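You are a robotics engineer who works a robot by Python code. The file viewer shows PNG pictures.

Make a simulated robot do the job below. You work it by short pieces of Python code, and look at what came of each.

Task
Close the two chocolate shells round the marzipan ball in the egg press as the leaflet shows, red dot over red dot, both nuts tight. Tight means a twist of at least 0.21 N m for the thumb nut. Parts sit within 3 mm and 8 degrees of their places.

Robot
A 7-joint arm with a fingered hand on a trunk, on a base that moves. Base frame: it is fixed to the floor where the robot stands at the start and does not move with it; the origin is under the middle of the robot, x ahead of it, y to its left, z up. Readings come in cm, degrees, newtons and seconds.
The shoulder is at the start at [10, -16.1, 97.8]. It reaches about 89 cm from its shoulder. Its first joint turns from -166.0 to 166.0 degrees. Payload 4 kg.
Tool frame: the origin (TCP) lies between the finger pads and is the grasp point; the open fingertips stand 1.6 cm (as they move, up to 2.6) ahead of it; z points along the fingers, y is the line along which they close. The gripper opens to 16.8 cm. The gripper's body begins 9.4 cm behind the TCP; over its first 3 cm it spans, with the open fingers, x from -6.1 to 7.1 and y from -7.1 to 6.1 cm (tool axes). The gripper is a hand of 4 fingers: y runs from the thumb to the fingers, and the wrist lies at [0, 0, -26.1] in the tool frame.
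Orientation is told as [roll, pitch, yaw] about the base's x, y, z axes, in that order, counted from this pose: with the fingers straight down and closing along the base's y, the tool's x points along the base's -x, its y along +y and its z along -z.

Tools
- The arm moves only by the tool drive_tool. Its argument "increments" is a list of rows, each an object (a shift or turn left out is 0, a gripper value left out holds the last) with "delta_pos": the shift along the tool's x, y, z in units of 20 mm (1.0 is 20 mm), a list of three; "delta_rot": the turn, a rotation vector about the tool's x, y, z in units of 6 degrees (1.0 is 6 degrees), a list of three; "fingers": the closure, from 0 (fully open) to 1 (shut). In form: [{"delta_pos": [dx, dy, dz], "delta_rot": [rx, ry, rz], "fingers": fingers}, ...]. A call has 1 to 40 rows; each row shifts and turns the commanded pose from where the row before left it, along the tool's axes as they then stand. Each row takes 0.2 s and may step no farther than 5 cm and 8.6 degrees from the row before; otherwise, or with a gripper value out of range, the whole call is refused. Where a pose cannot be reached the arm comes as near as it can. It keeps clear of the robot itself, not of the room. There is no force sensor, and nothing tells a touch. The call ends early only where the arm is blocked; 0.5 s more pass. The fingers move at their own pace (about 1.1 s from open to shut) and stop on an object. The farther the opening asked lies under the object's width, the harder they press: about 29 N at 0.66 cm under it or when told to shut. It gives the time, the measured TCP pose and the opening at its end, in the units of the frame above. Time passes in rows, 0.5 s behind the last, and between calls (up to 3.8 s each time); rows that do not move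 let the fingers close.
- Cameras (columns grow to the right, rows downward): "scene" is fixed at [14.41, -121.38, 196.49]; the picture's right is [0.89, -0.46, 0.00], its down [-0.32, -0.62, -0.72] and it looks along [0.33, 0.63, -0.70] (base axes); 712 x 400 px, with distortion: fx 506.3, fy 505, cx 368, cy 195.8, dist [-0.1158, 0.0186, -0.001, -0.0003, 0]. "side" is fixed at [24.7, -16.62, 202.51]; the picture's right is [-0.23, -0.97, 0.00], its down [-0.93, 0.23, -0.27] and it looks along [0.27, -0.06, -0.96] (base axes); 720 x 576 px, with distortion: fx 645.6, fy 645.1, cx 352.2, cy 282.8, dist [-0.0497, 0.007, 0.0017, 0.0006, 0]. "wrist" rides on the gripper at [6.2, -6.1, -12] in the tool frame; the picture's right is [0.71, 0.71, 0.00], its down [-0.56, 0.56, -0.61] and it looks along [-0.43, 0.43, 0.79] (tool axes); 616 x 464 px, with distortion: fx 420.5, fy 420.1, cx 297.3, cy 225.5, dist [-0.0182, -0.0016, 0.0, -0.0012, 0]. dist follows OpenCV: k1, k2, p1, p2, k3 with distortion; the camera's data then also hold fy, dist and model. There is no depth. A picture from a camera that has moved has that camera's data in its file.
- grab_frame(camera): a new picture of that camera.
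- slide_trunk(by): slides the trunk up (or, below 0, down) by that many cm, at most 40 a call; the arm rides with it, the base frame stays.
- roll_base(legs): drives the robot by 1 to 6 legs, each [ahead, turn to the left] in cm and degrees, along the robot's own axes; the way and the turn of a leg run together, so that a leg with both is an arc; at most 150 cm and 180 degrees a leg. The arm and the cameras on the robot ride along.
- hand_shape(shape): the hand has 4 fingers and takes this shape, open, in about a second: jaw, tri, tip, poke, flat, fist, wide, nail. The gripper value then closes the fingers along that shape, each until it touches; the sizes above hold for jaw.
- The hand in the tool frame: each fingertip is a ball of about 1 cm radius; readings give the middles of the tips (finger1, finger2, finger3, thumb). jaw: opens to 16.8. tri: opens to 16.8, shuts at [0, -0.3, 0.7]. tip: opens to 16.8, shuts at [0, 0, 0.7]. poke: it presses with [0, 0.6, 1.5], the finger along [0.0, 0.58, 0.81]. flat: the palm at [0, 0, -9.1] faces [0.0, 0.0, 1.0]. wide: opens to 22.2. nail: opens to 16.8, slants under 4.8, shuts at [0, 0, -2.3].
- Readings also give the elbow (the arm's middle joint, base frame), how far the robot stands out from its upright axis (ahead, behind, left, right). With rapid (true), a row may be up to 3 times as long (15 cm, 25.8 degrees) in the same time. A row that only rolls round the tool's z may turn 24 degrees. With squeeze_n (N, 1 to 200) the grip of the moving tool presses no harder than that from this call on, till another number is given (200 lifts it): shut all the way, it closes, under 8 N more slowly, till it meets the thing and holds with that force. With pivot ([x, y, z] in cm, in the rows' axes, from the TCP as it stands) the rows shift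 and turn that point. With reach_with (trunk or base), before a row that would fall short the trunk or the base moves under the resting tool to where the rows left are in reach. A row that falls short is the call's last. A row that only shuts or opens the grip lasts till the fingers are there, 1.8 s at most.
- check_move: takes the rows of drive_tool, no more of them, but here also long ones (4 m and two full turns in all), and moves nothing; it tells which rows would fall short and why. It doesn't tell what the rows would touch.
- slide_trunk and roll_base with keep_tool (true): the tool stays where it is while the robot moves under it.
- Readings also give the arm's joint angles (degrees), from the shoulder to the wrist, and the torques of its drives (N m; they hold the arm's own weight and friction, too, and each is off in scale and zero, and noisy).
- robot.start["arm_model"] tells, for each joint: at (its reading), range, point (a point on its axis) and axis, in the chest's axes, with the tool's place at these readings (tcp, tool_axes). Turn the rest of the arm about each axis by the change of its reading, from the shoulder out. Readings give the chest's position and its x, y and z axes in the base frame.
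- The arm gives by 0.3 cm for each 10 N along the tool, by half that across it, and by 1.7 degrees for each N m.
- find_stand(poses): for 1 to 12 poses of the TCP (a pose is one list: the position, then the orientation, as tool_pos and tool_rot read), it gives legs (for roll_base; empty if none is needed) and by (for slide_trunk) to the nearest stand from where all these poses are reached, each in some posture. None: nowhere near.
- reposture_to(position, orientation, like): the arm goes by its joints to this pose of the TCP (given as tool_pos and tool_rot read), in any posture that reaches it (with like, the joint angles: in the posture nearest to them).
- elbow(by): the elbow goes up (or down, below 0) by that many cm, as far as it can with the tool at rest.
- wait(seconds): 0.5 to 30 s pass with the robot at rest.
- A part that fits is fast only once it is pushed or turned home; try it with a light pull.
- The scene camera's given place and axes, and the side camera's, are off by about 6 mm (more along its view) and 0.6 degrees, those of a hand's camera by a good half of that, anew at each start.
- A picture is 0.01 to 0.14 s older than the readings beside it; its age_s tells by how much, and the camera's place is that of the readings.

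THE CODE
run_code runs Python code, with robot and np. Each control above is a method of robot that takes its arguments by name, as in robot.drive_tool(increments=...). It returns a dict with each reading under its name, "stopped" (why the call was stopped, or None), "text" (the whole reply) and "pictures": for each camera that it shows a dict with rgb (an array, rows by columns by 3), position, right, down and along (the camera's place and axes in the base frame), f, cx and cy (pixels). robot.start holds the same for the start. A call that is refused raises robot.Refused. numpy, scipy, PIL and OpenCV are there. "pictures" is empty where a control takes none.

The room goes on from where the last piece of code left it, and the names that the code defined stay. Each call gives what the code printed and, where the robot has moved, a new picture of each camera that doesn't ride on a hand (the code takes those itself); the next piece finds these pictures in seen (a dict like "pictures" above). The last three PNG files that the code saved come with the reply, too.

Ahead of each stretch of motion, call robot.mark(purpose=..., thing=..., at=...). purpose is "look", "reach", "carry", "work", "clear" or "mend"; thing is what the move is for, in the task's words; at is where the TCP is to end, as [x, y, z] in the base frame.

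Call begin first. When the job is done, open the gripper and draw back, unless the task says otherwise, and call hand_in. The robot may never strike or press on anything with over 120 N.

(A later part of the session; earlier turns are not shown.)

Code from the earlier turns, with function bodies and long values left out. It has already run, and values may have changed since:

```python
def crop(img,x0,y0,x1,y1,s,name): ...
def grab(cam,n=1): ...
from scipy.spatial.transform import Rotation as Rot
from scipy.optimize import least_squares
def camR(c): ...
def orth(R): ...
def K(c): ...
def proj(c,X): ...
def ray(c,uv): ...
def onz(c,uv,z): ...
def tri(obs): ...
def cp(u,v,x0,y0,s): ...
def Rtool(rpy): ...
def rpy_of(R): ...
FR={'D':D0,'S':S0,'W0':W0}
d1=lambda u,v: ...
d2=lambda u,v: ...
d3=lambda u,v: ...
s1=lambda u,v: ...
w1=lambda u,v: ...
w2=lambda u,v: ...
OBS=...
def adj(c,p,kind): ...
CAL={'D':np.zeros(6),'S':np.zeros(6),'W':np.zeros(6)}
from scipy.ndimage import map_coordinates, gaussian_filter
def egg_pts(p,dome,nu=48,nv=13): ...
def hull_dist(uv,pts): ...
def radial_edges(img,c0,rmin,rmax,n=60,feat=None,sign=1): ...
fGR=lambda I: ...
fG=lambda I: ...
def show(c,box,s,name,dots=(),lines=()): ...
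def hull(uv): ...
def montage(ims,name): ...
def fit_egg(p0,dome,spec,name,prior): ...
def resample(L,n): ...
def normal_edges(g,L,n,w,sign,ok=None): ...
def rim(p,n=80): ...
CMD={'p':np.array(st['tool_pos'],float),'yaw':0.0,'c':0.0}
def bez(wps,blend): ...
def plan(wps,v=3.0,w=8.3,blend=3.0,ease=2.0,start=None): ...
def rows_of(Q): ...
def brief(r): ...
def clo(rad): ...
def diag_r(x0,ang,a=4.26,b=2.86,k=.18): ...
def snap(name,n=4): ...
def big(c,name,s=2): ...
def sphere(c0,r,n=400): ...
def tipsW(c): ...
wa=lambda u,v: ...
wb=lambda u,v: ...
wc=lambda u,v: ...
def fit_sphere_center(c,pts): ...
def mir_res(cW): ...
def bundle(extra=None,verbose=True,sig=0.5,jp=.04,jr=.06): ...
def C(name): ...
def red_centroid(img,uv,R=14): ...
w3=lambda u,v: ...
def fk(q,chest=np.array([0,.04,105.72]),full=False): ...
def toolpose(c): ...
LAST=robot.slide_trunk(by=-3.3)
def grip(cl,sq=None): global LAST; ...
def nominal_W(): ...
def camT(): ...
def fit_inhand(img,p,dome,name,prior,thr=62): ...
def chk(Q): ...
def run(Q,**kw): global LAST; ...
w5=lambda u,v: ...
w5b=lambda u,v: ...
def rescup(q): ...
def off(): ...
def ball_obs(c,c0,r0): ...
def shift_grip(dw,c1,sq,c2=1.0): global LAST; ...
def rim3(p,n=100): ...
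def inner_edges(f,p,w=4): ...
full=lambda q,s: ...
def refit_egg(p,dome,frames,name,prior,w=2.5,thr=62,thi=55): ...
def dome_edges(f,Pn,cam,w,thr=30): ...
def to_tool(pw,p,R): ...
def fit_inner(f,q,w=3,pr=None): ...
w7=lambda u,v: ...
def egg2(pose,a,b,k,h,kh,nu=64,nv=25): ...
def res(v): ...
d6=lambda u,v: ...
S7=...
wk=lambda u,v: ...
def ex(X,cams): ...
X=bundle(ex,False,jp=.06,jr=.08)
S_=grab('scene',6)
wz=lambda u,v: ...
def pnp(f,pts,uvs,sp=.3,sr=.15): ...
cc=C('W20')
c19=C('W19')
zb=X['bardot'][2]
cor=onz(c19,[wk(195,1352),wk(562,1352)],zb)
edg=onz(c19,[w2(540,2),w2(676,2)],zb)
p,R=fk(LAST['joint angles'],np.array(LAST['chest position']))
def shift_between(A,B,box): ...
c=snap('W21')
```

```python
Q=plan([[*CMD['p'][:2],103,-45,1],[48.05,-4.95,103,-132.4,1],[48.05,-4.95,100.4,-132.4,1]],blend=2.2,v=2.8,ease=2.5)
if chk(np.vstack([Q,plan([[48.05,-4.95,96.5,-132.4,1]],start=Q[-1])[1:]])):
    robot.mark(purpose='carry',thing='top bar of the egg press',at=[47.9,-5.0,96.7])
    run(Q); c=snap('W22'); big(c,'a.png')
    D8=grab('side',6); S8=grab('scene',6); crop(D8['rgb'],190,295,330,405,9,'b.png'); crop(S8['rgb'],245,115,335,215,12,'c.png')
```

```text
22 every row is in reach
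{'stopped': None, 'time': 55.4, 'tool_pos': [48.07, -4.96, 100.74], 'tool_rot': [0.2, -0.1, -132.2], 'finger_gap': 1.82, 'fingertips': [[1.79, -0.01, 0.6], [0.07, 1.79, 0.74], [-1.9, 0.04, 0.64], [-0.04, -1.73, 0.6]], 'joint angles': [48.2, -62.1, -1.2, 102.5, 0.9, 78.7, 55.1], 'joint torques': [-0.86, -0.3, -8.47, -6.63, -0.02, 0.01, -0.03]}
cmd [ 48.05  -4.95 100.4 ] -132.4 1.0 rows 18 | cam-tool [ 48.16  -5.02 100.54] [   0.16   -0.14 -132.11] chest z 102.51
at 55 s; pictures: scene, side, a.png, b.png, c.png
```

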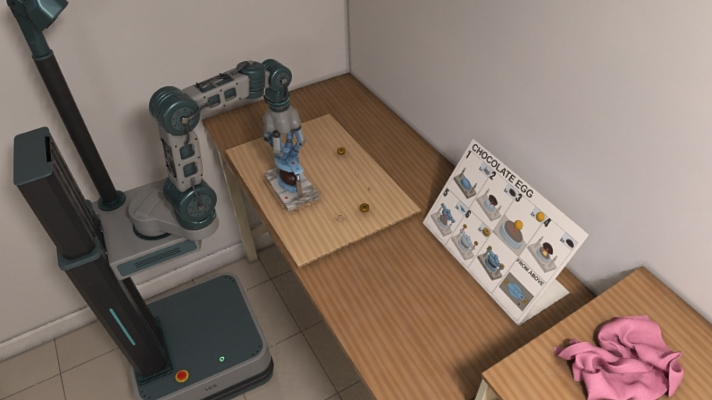

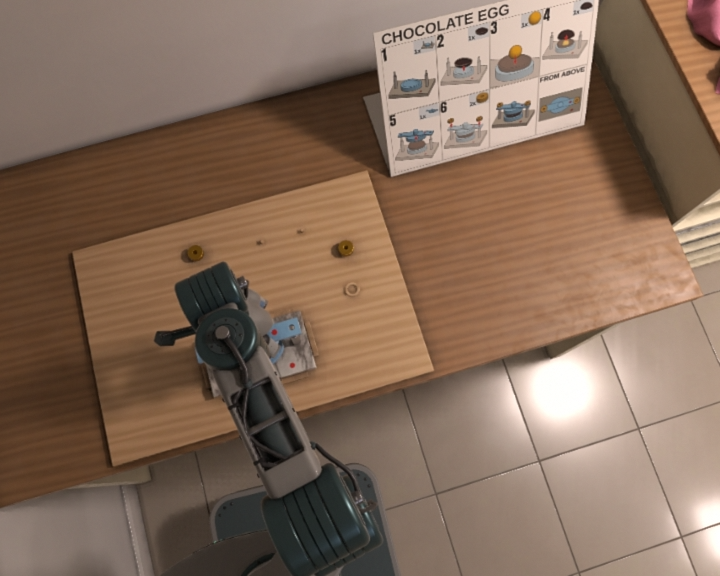

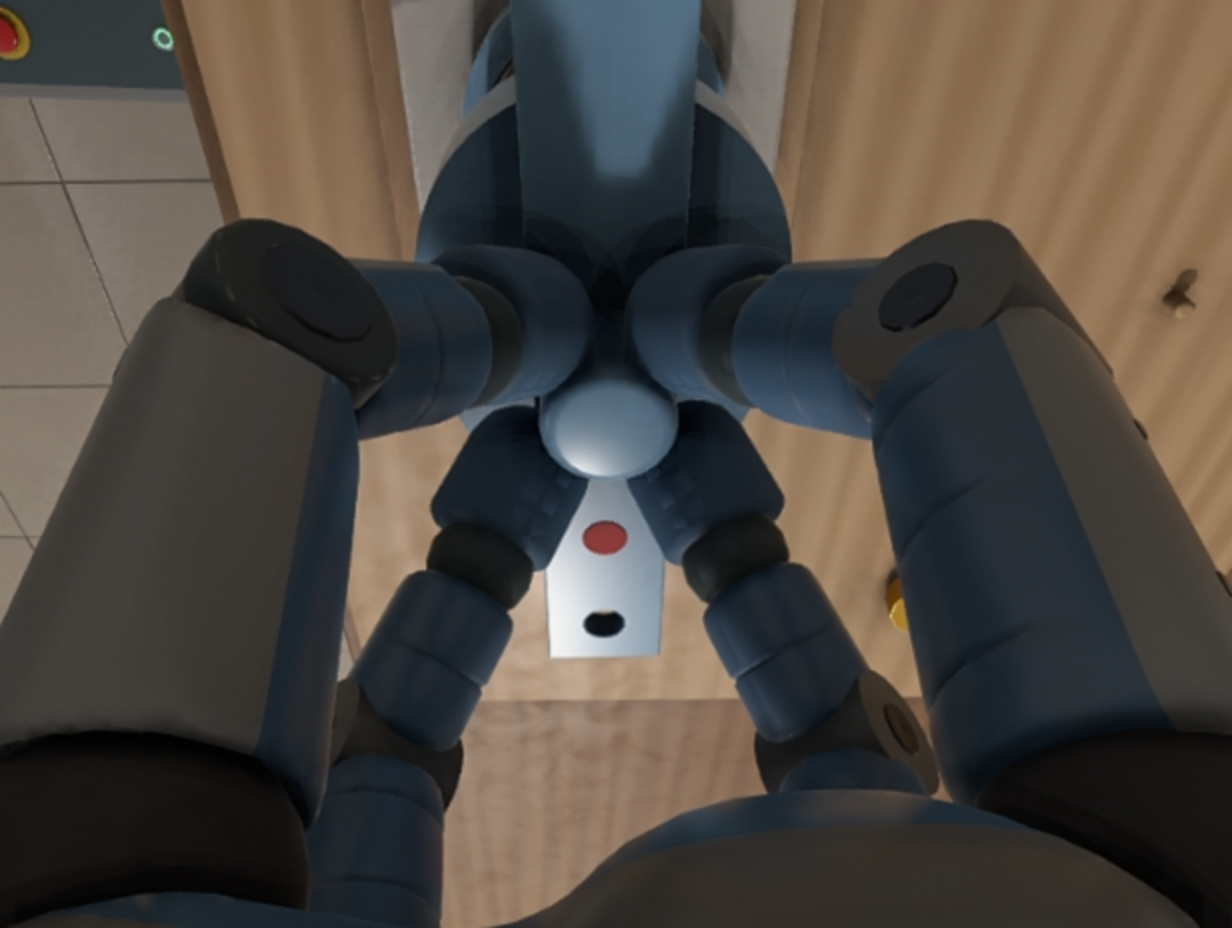

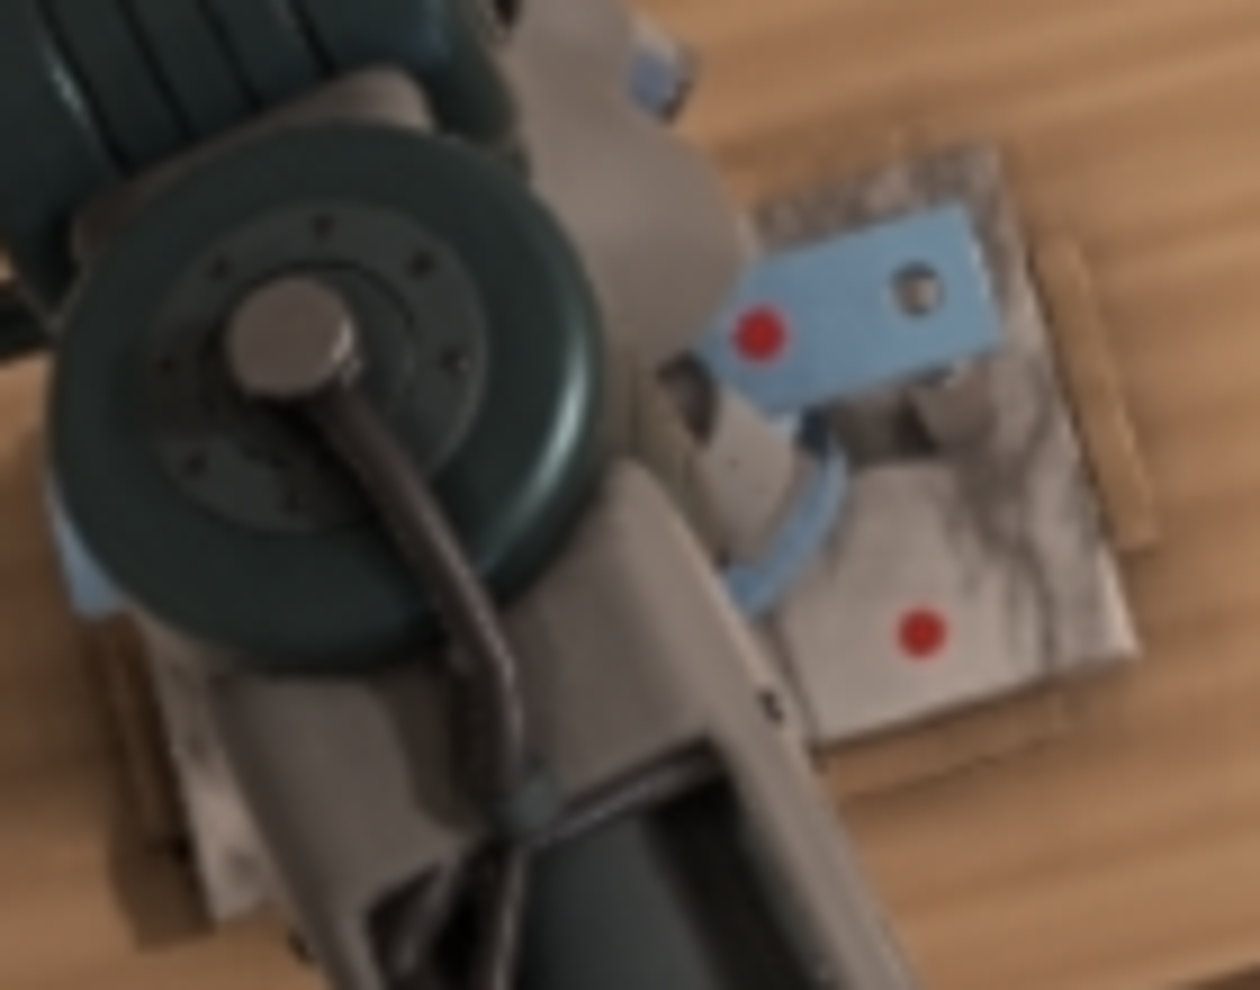

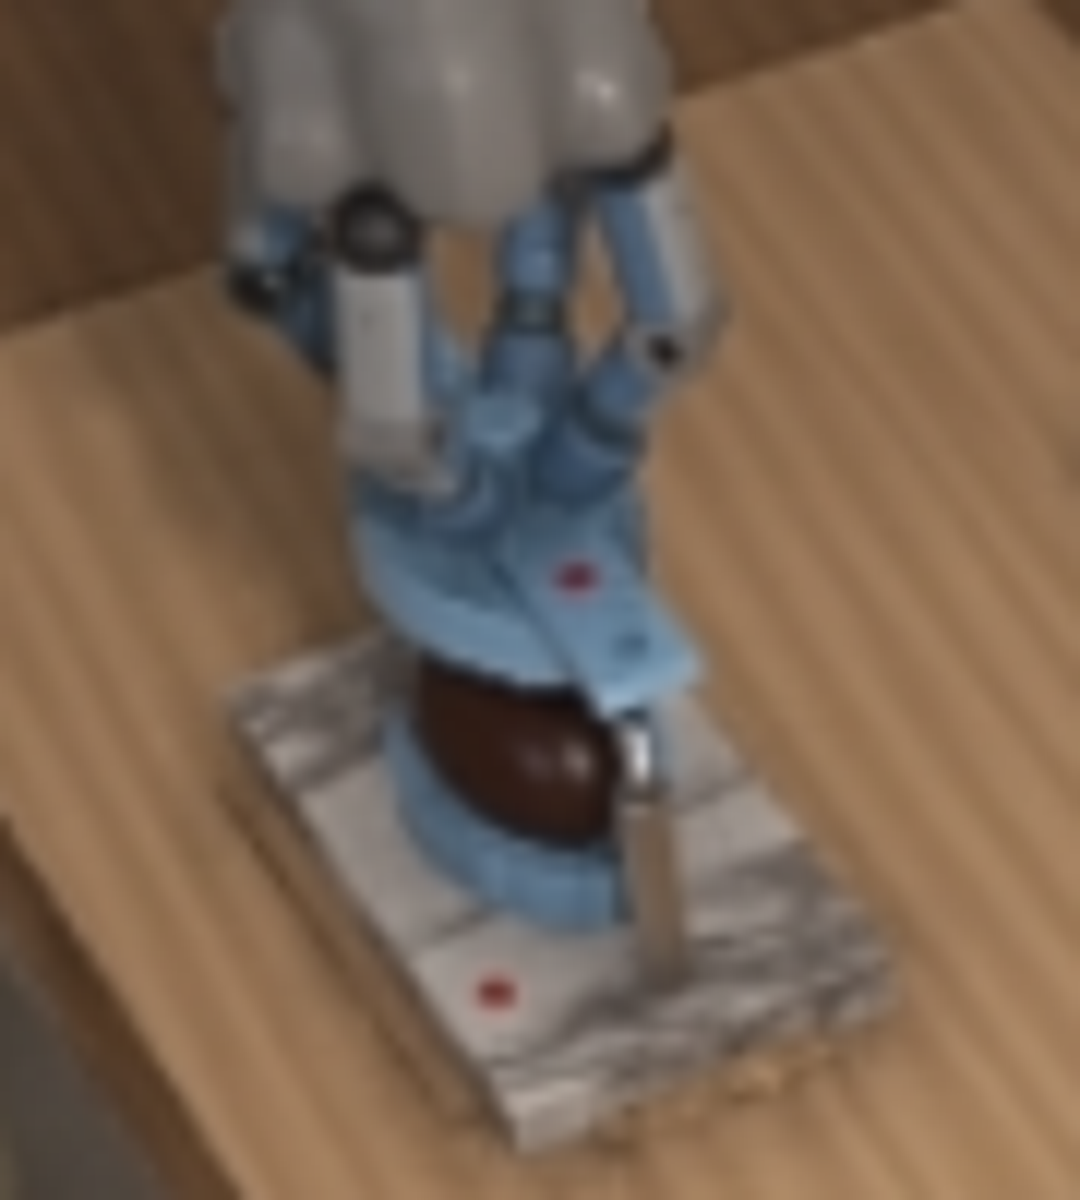

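```python
def line_edges(img,a,b,n=20,w=4):
    a=np.array(a,float); b=np.array(b,float); t=(b-a)/np.linalg.norm(b-a); nn=np.array([t[1],-t[0]]); I=img.astype(float); out=[]; r=np.arange(-w,w,.1)
    for s in np.linspace(0,1,n):
        q=a+(b-a)*s; V=np.stack([map_coordinates(I[...,k],[q[1]+r*nn[1],q[0]+r*nn[0]],order=3,mode='nearest') for k in range(3)],1)
        d=np.linalg.norm(np.gradient(gaussian_filter(V,(4,0)),axis=0),axis=1); i=np.argmax(d); out.append(q+r[i]*nn)
    return np.array(out)
def line_res(c,A,B,pts):
    n=np.cross(A-c['position'],B-c['position']); n/=np.linalg.norm(n); return ray(c,pts)@n*c['f']
def dark_centroid(img,uv,R):
    x,y=np.round(uv).astype(int); I=img[y-R:y+R+1,x-R:x+R+1].astype(float); return I
# bar model from W19
c=C('W19'); zb=X['bardot'][2]
eL=onz(c,line_edges(FR['W19']['rgb'],w2(540,4),w2(559,500),30,3),zb); eR=onz(c,line_edges(FR['W19']['rgb'],w2(676,4),w2(651,500),30,3),zb)
fl=np.polyfit(eL[:,0],eL[:,1],1); fr=np.polyfit(eR[:,0],eR[:,1],1); ab=np.degrees(np.arctan((fl[0]+fr[0])/2)); print(np.degrees(np.arctan([fl[0],fr[0]])))
hF=onz(c,[OBS['barholeF']['W19']],zb)[0]; Rb=Rot.from_euler('z',ab,degrees=True).as_matrix(); Ob=hF-Rb@[7.33,0,0]
tob=lambda P_:(np.atleast_2d(P_)-Ob)@Rb
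BM={'hole':np.array([7.33,0,0]),'dot':tob(onz(c,[OBS['bardot']['W19']],zb))[0],'knob':tob(X['knob'])[0],'c1':tob(cor[0])[0],'c2':tob(cor[1])[0]}; wl,wr=np.median(tob(eL)[:,1]),np.median(tob(eR)[:,1]); print(BM,wl,wr)
# marble long edges from W6 / W10 / W5
def marble_edges(f,l,r):
    return line_edges(FR[f]['rgb'],w2(*l[0]),w2(*l[1]),15,3),line_edges(FR[f]['rgb'],w2(*r[0]),w2(*r[1]),15,3)
ME={'W10':marble_edges('W10',((285,10),(345,225)),((877,10),(856,230))),'W5':marble_edges('W5',((353,6),(385,145)),((861,6),(846,142))),'W22':marble_edges('W22',((391,6),(418,215)),((797,6),(776,170)))}
mid=(X['postR']+X['postL'])/2; dd=X['postR']-X['postL']; ap=np.degrees(np.arctan2(dd[1],dd[0])); Rp=Rot.from_euler('z',ap,degrees=True).as_matrix()
for f in ME:
    for e in ME[f]:
        q=(onz(C(f),e,X['dot'][2])-mid)@Rp; print(f,np.polyfit(q[:,0],q[:,1],1).round(4),np.median(q[:,1]).round(3),q[[0,-1],0])
crop(FR['W22']['rgb'],255,170,355,340,8,'a.png'); crop(D8['rgb'],265,310,310,345,24,'b.png'); crop(FR['W22']['rgb'],570,125,610,170,12,'c.png')
```

```text
[8.8  8.79]
{'hole': array([7.33, 0.  , 0.  ]), 'dot': array([ 4.46, -0.  ,  0.  ]), 'knob': array([-0.1 ,  0.01,  2.  ]), 'c1': array([ 8.63, -1.41,  0.  ]), 'c2': array([8.64, 1.42, 0.  ])} -1.4078656608757263 1.3794863293766446
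W10 [ 0.   -5.46] -5.459 [-6.2  -2.02]
W10 [0.   5.41] 5.402 [-5.29 -1.  ]
W5 [-0.   -5.47] -5.465 [-5.77 -2.79]
W5 [-0.    5.41] 5.411 [-5.04 -2.14]
W22 [ 0.01 -5.35] -5.361 [-3.93  1.93]
W22 [-0.    5.51] 5.515 [-3.91  0.56]
at 55 s; pictures: a.png, b.png, c.png
```

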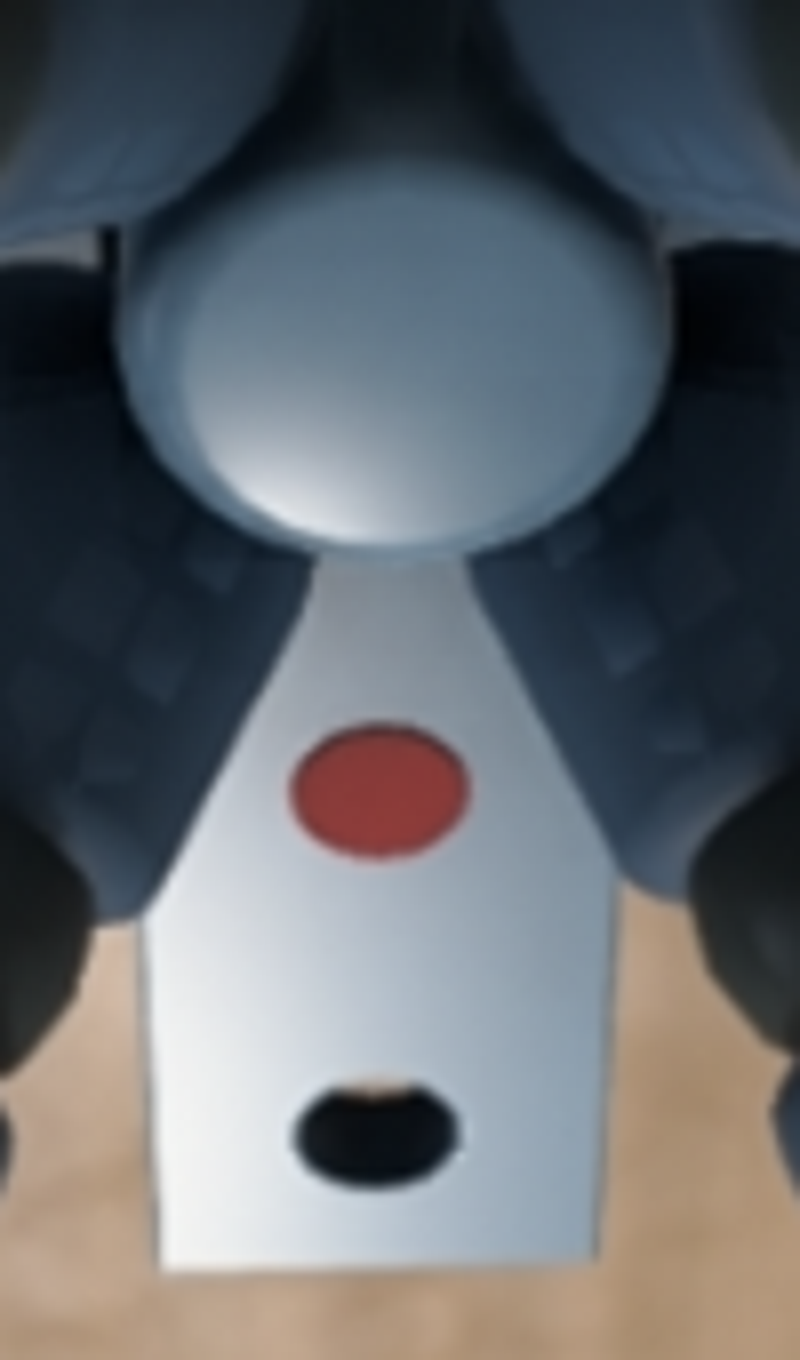

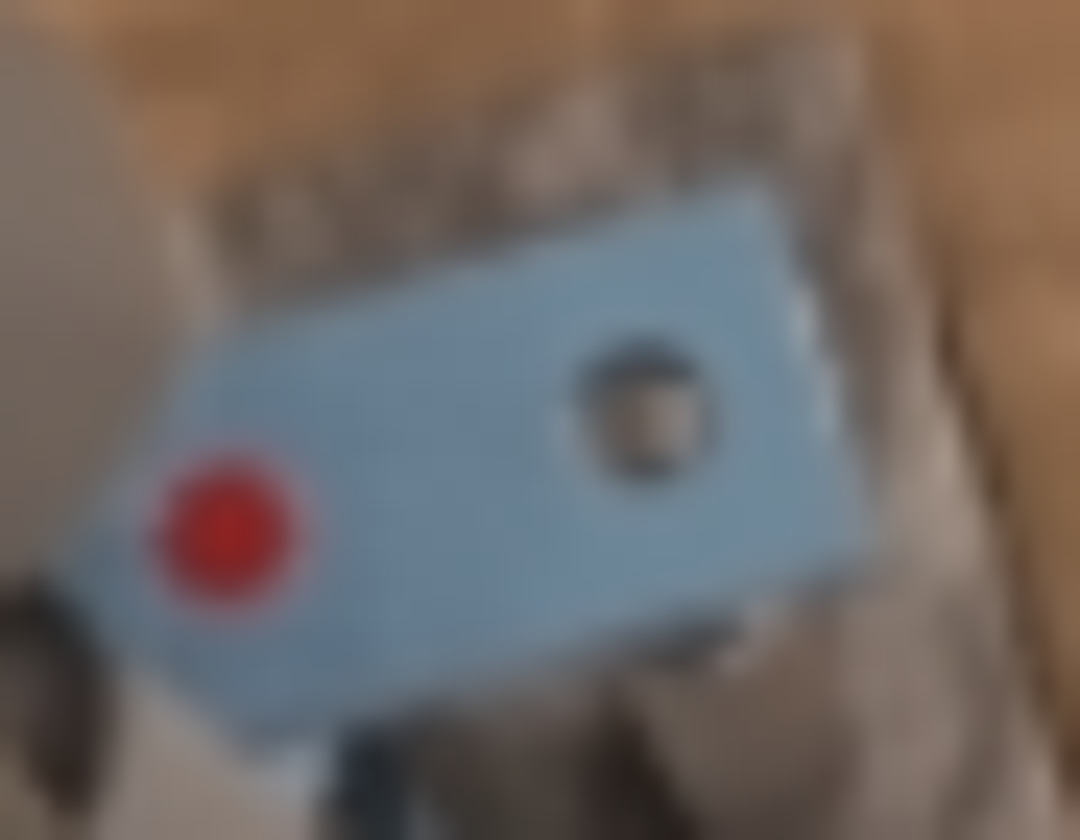

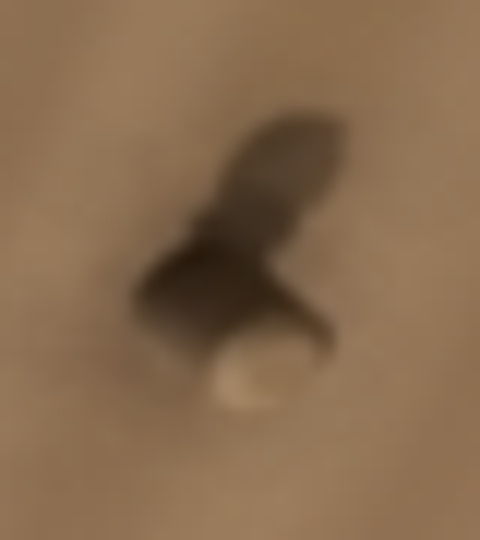

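```python
wq=lambda u,v:cp(u,v,255,170,8)
def barw(q,P_): return np.atleast_2d(P_)@Rot.from_euler('xyz',[q[4],q[5],q[3]],degrees=True).as_matrix().T+q[:3]
def fit_bar(f,wobs,Dp,Sp,refs,mel,q0,bedge=None):
    eA=line_edges(FR[f]['rgb'],w2(511,4),w2(517,100),12,3); eB=line_edges(FR[f]['rgb'],w2(701,4),w2(689,215),20,3)
    zm=X['dot'][2]; ml=[(mid*[1,1,0]+[0,0,zm]+Rp@[-9,s,0],mid*[1,1,0]+[0,0,zm]+Rp@[9,s,0]) for s in(-5.45,5.42)]
    def res(v):
        q=v[:6]; c=adj(FR[f],CAL['W']+v[6:],0); r=[]
        r+=list(((proj(c,barw(q,[BM[k] for k in wobs]))-list(wobs.values()))/np.array([1. if k=='knob' else .4 for k in wobs])[:,None]).ravel())
        r+=list(line_res(c,*barw(q,[[-7,-1.4,0],[7,-1.4,0]]),eA)/1.5)+list(line_res(c,*barw(q,[[-7,1.4,0],[7,1.4,0]]),eB)/1.5)
        for (A,B),e in zip(ml,mel): r+=list(line_res(c,A,B,e)/1.5)
        for k in refs: r+=list((proj(c,X[k])[0]-refs[k])/1.2)
        if bedge is not None: r+=list(line_res(c,X['bNR'],X['bFR'],bedge)/3)
        for cam,ob in((C('D'),Dp),(C('S'),Sp)):
            for k in ob: r+=list((proj(cam,barw(q,BM[k]))[0]-ob[k])/.4)
        r+=list(v[6:]/[.1,.1,.1,.15,.15,.15])+[q[4]/1,q[5]/2]
        return np.array(r)
    s=least_squares(res,np.r_[q0,np.zeros(6)],loss='soft_l1',f_scale=2); q=s.x[:6]
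    sd=np.sqrt(np.diag(np.linalg.inv(s.jac.T@s.jac)))
    print('bar',q,'sd',sd[:6],'jit',s.x[6:],'cost',s.cost)
    for cam,ob in((C('D'),Dp),(C('S'),Sp)): print({k:(proj(cam,barw(q,BM[k]))[0]-ob[k]).round(2) for k in ob})
    hR,hL=barw(q,[[7.33,0,-.7],[-7.33,0,-.7]]); print('hole-stud R',hR-X['postR'],'L',hL-X['postL'],'mid',(hR+hL)/2-mid,'yaw',q[3]-ap)
    return q
D8['kind']='D'
q22=fit_bar('W22',{'hole':wq(376,1135),'dot':wq(380,790),'knob':wq(395,360),'c1':wq(160,1273),'c2':wq(598,1267)},
 {'dot':red_centroid(D8['rgb'],cp(228,533,265,310,24),5),'hole':cp(645,415,265,310,24)},{'dot':cp(577,578,245,115,12),'hole':cp(632,645,245,115,12)},
 {'peg2':cp(265,368,570,125,12)},ME['W22'],np.r_[48,-5,98.5,-87,0,0],line_edges(FR['W22']['rgb'],w2(490,701),w2(730,700),10,3))
```

```text
bar [ 48.06  -5.05  98.79 -87.05  -0.58  -0.15] sd [0.03 0.04 0.07 0.14 0.52 0.29] jit [-0.06 -0.12 -0.14 -0.08  0.07 -0.01] cost 11.871016187892641
{'dot': array([0.6 , 0.02]), 'hole': array([ 0.06, -0.  ])}
{'dot': array([0.08, 0.24]), 'hole': array([-0.36,  0.02])}
hole-stud R [ 0.18 -0.01  1.79] L [ 0.16 -0.    1.77] mid [ 0.17 -0.01  1.78] yaw 0.07279743321122112
at 55 s; pictures: none, as the robot has not moved
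```

```python
def rel(dx=0,dy=0,dz=0,dyaw=0,c=None): return np.r_[CMD['p']+[dx,dy,dz],CMD['yaw']+dyaw,CMD['c'] if c is None else c]
run(plan([rel(-.17,0,-1.45,-.07)],v=.8,ease=1)); c=snap('W23'); D9=grab('side',6); S9=grab('scene',6)
big(c,'a.png'); montage([show(D9,(265,310,310,350),18,None),show(S9,(275,150,315,190),18,None)],'b.png'); crop(c['rgb'],255,170,355,340,8,'c.png')
```

```text
{'stopped': None, 'time': 56.6, 'tool_pos': [47.78, -5.01, 99.06], 'tool_rot': [0.2, -0.1, -132.2], 'finger_gap': 1.79, 'fingertips': [[1.79, -0.01, 0.6], [0.07, 1.79, 0.74], [-1.9, 0.04, 0.64], [-0.04, -1.73, 0.6]], 'joint angles': [48.7, -62.7, -1.1, 105.4, 0.8, 75.7, 55.4], 'joint torques': [-0.75, -0.26, -8.71, -6.63, -0.18, 0.0, 0.02]}
cmd [47.88 -4.95 98.95] -132.47 1.0 rows 3 | cam-tool [47.83 -5.07 98.92] [   0.06   -0.07 -132.19] chest z 102.51
at 57 s; pictures: scene, side, a.png, b.png, c.png
```

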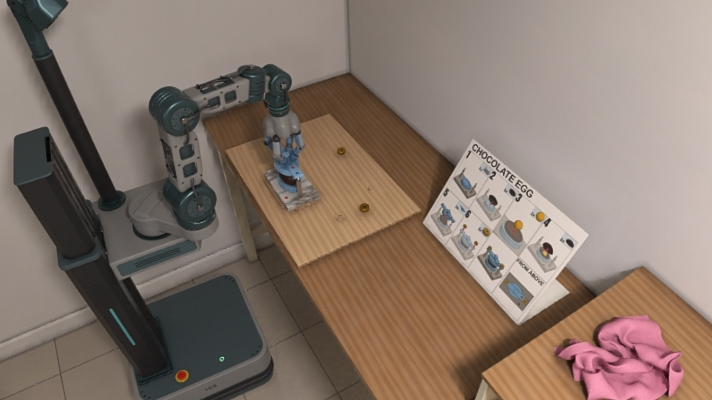

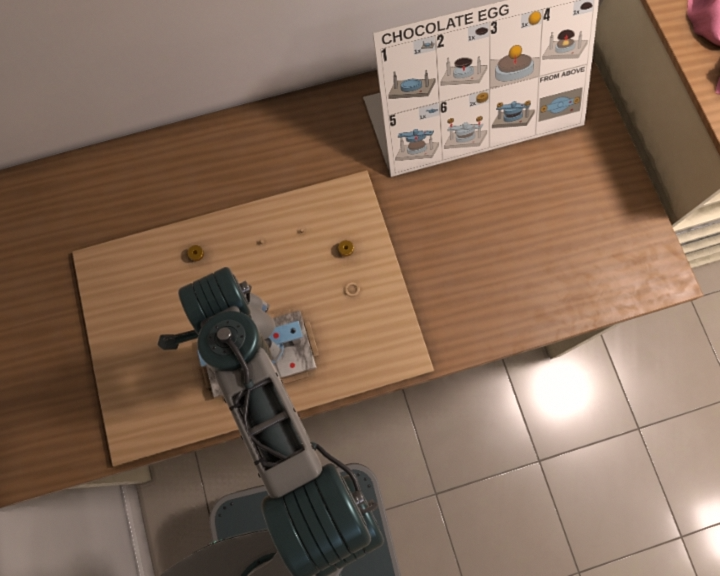

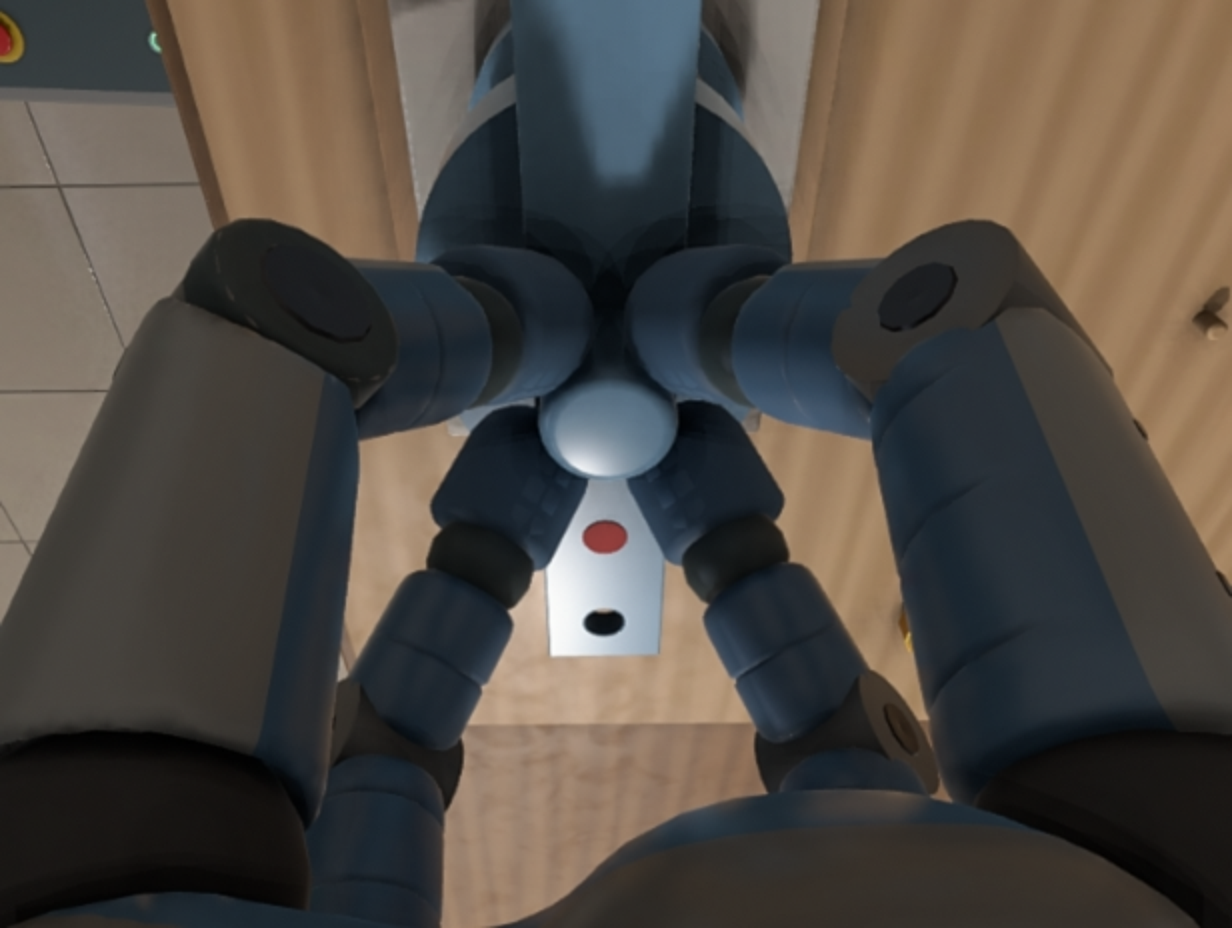

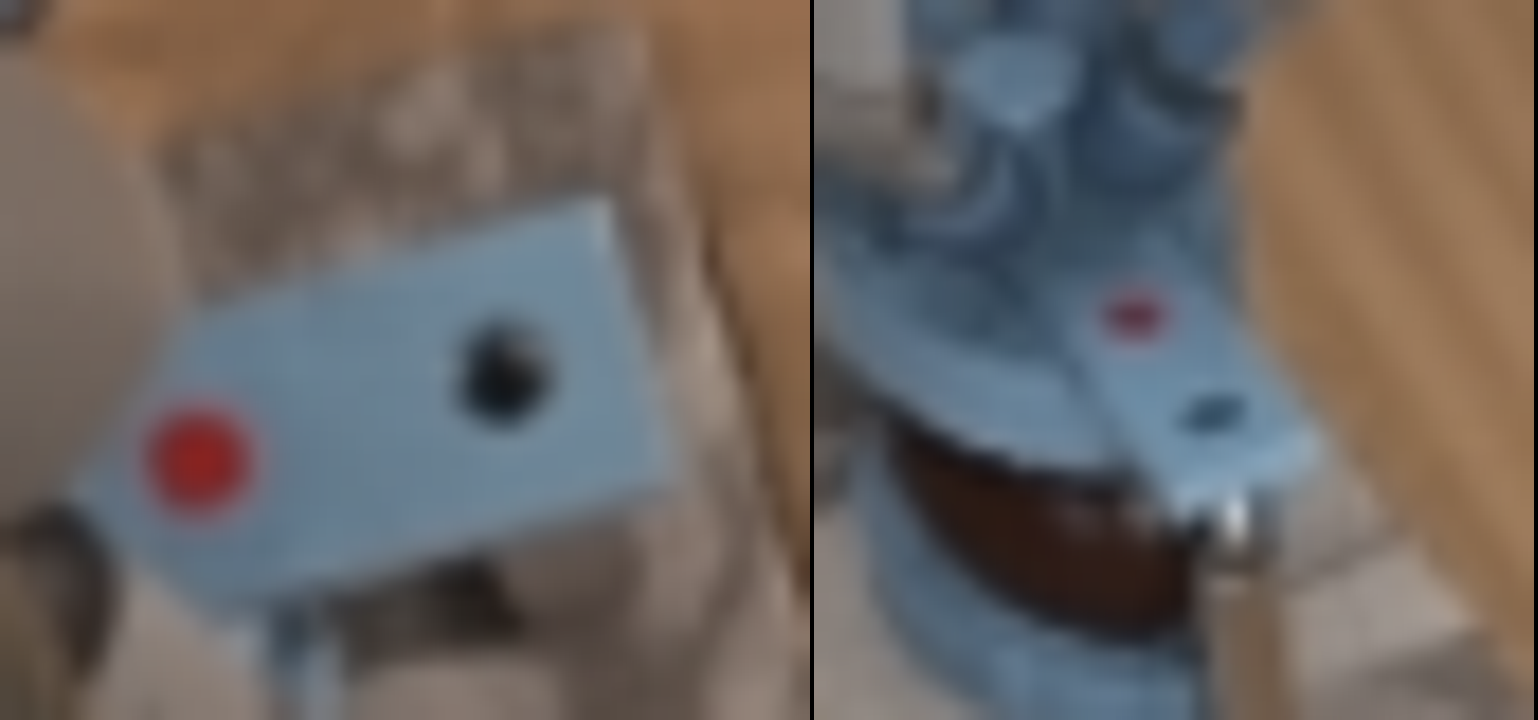

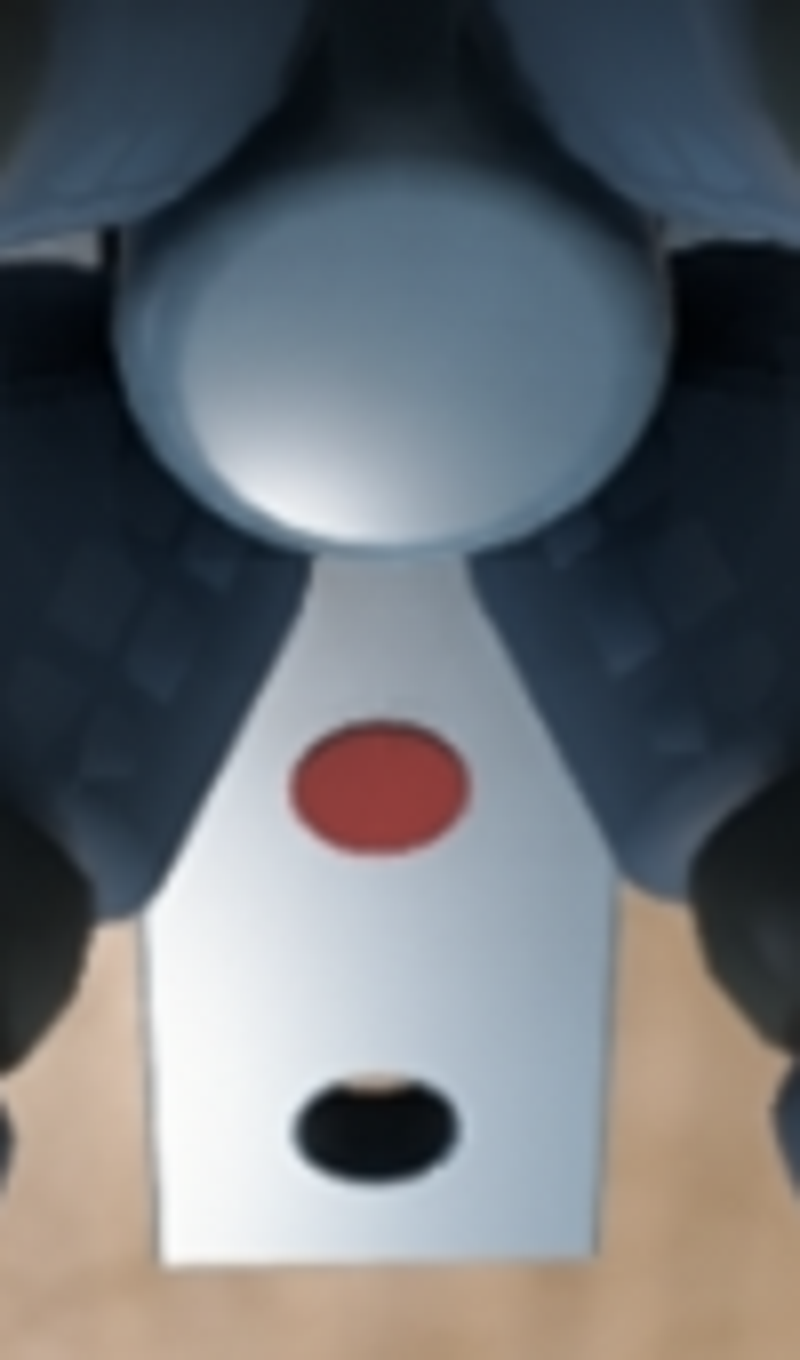

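```python
ME['W23']=marble_edges('W23',((389,6),(416,215)),((819,6),(795,185)))
q23=fit_bar('W23',{'hole':wq(376,1129),'dot':wq(380,787),'knob':wq(395,360),'c1':wq(160,1267),'c2':wq(598,1260)},
 {'dot':red_centroid(D9['rgb'],cp(198,462,265,310,18),5),'hole':cp(503,373,265,310,18)},{'dot':cp(1135-814,316,275,150,18),'hole':cp(1213-814,414,275,150,18)},
 {'peg2':w2(1216,331)},ME['W23'],np.r_[47.9,-5,97.2,-87,0,0],line_edges(FR['W23']['rgb'],w2(490,724),w2(730,722),10,3))
```

```text
bar [ 47.79  -5.06  97.28 -87.11  -0.61   0.2 ] sd [0.02 0.04 0.07 0.13 0.52 0.29] jit [-0.01 -0.08 -0.22 -0.   -0.01 -0.02] cost 11.637846949763182
{'dot': array([0.53, 0.12]), 'hole': array([0.27, 0.09])}
{'dot': array([0.05, 0.07]), 'hole': array([-0.17,  0.06])}
hole-stud R [-0.1  -0.03  0.23] L [-0.1  -0.01  0.31] mid [-0.1  -0.02  0.27] yaw 0.00957883960485617
at 57 s; pictures: none, as the robot has not moved
```

```python
run(plan([rel(.06,0,-.3),rel(.06,0,-1.15)],v=.45,ease=1,blend=.2)); c=snap('W24'); D9=grab('side',6); S9=grab('scene',6)
big(c,'a.png'); montage([show(D9,(265,310,310,350),18,None),show(S9,(265,140,315,195),14,None)],'b.png')
```

```text
{'stopped': None, 'time': 57.9, 'tool_pos': [47.86, -4.88, 97.95], 'tool_rot': [0.2, -0.1, -132.2], 'finger_gap': 1.79, 'fingertips': [[1.79, -0.01, 0.6], [0.07, 1.79, 0.74], [-1.9, 0.04, 0.64], [-0.04, -1.73, 0.6]], 'joint angles': [48.9, -62.9, -0.6, 107.1, 0.6, 73.4, 55.6], 'joint torques': [-0.83, -0.18, -8.85, -6.7, -0.1, 0.06, 0.03]}
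cmd [47.94 -4.95 97.8 ] -132.47 1.0 rows 4 | cam-tool [47.68 -4.91 97.83] [   0.13   -0.14 -132.2 ] chest z 102.51
at 58 s; pictures: scene, side, a.png, b.png
```

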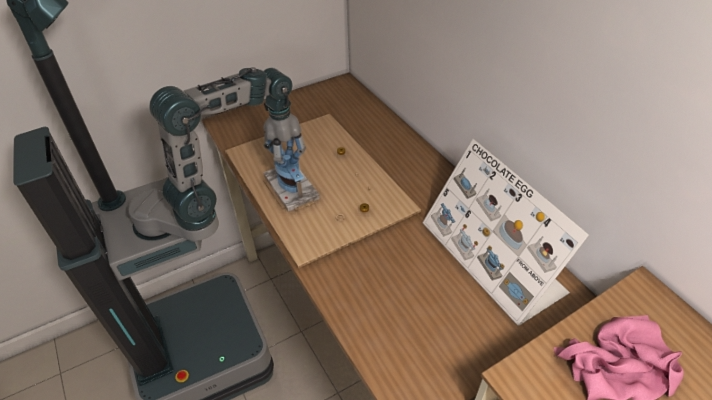

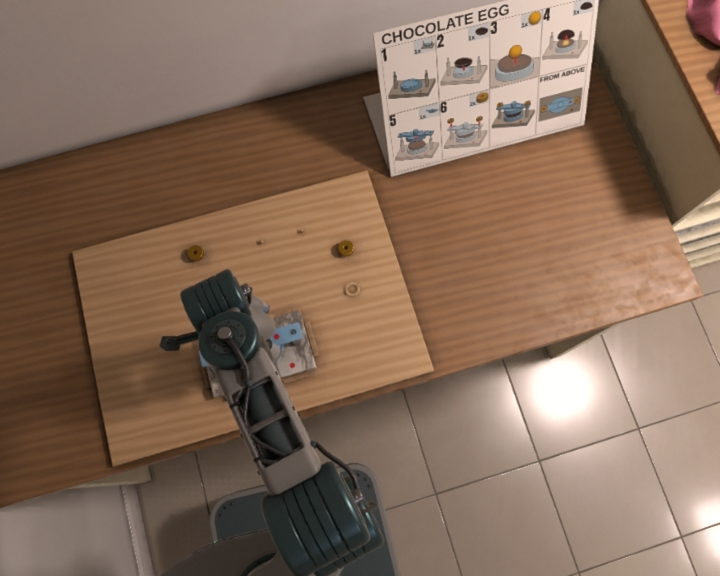

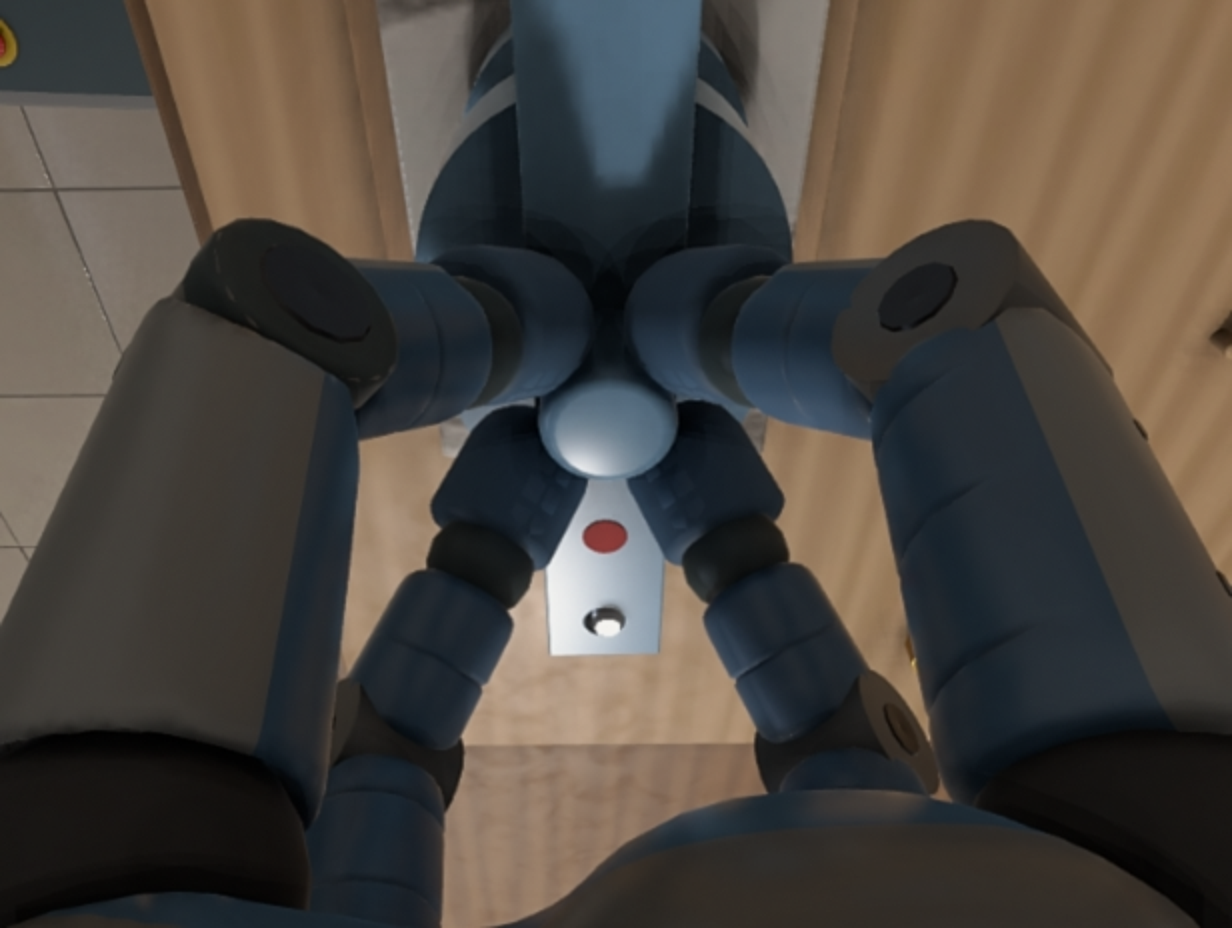

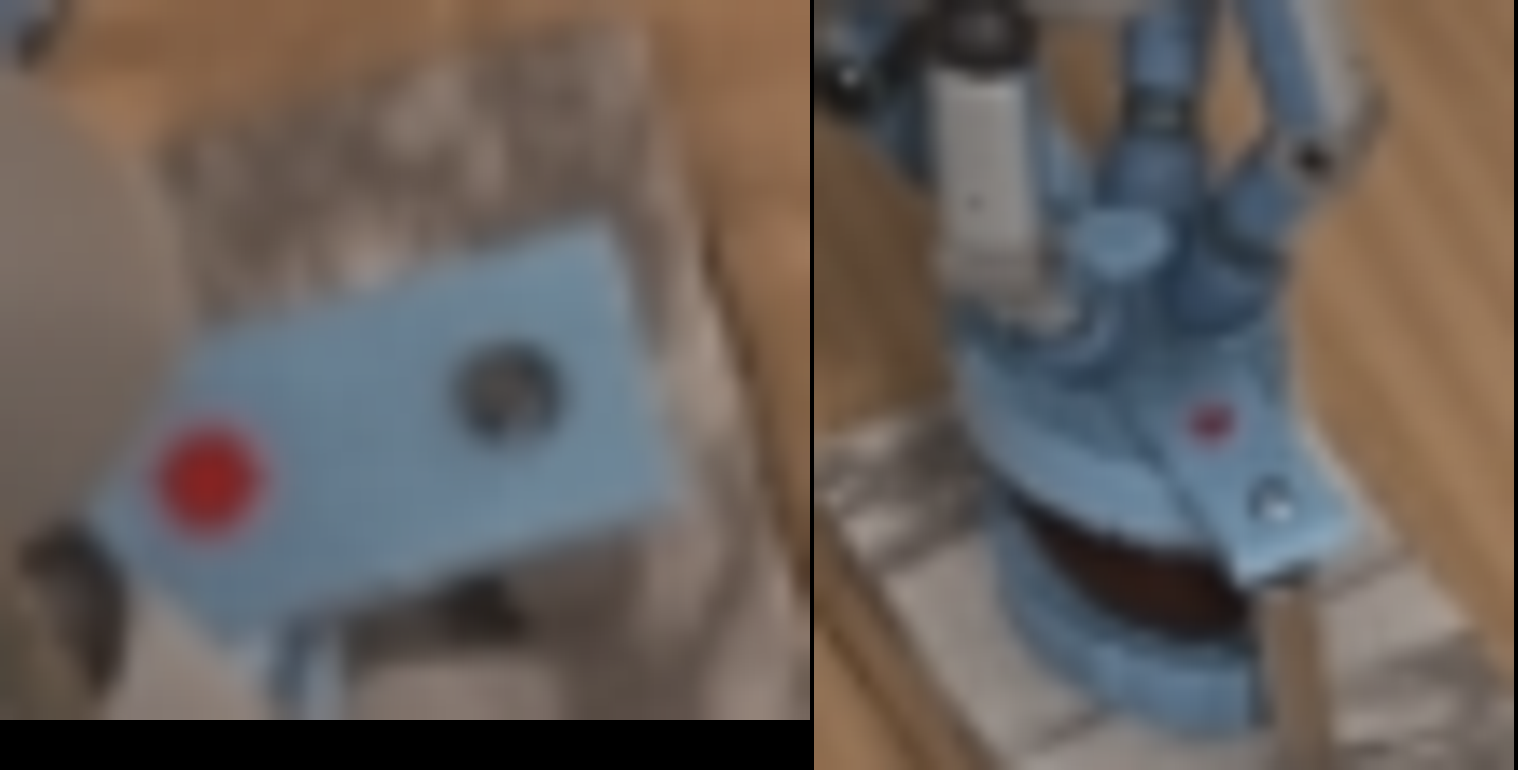

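```python
run(plan([rel(.07,0,-1.5)],v=.55,ease=1)); c=snap('W25'); D9=grab('side',6); S9=grab('scene',6)
big(c,'a.png'); montage([show(D9,(265,310,310,350),18,None),show(S9,(265,140,315,195),14,None)],'b.png');crop(c['rgb'],255,170,355,340,8,'c.png')
```

```text
{'stopped': None, 'time': 59.1, 'tool_pos': [47.83, -4.94, 97.32], 'tool_rot': [0.4, 0.4, -132.0], 'finger_gap': 1.99, 'fingertips': [[1.71, 0.03, 0.54], [0.06, 1.81, 0.57], [-1.9, 0.04, 0.64], [-0.04, -1.73, 0.6]], 'joint angles': [49.0, -63.0, -0.3, 108.3, 0.6, 71.7, 55.6], 'joint torques': [-1.16, -0.36, -2.65, -1.39, -0.28, -0.28, 0.04]}
cmd [48.01 -4.95 96.3 ] -132.47 1.0 rows 4 | cam-tool [47.91 -4.84 97.31] [   0.35    0.15 -132.21] chest z 102.57
at 59 s; pictures: scene, side, a.png, b.png, c.png
```

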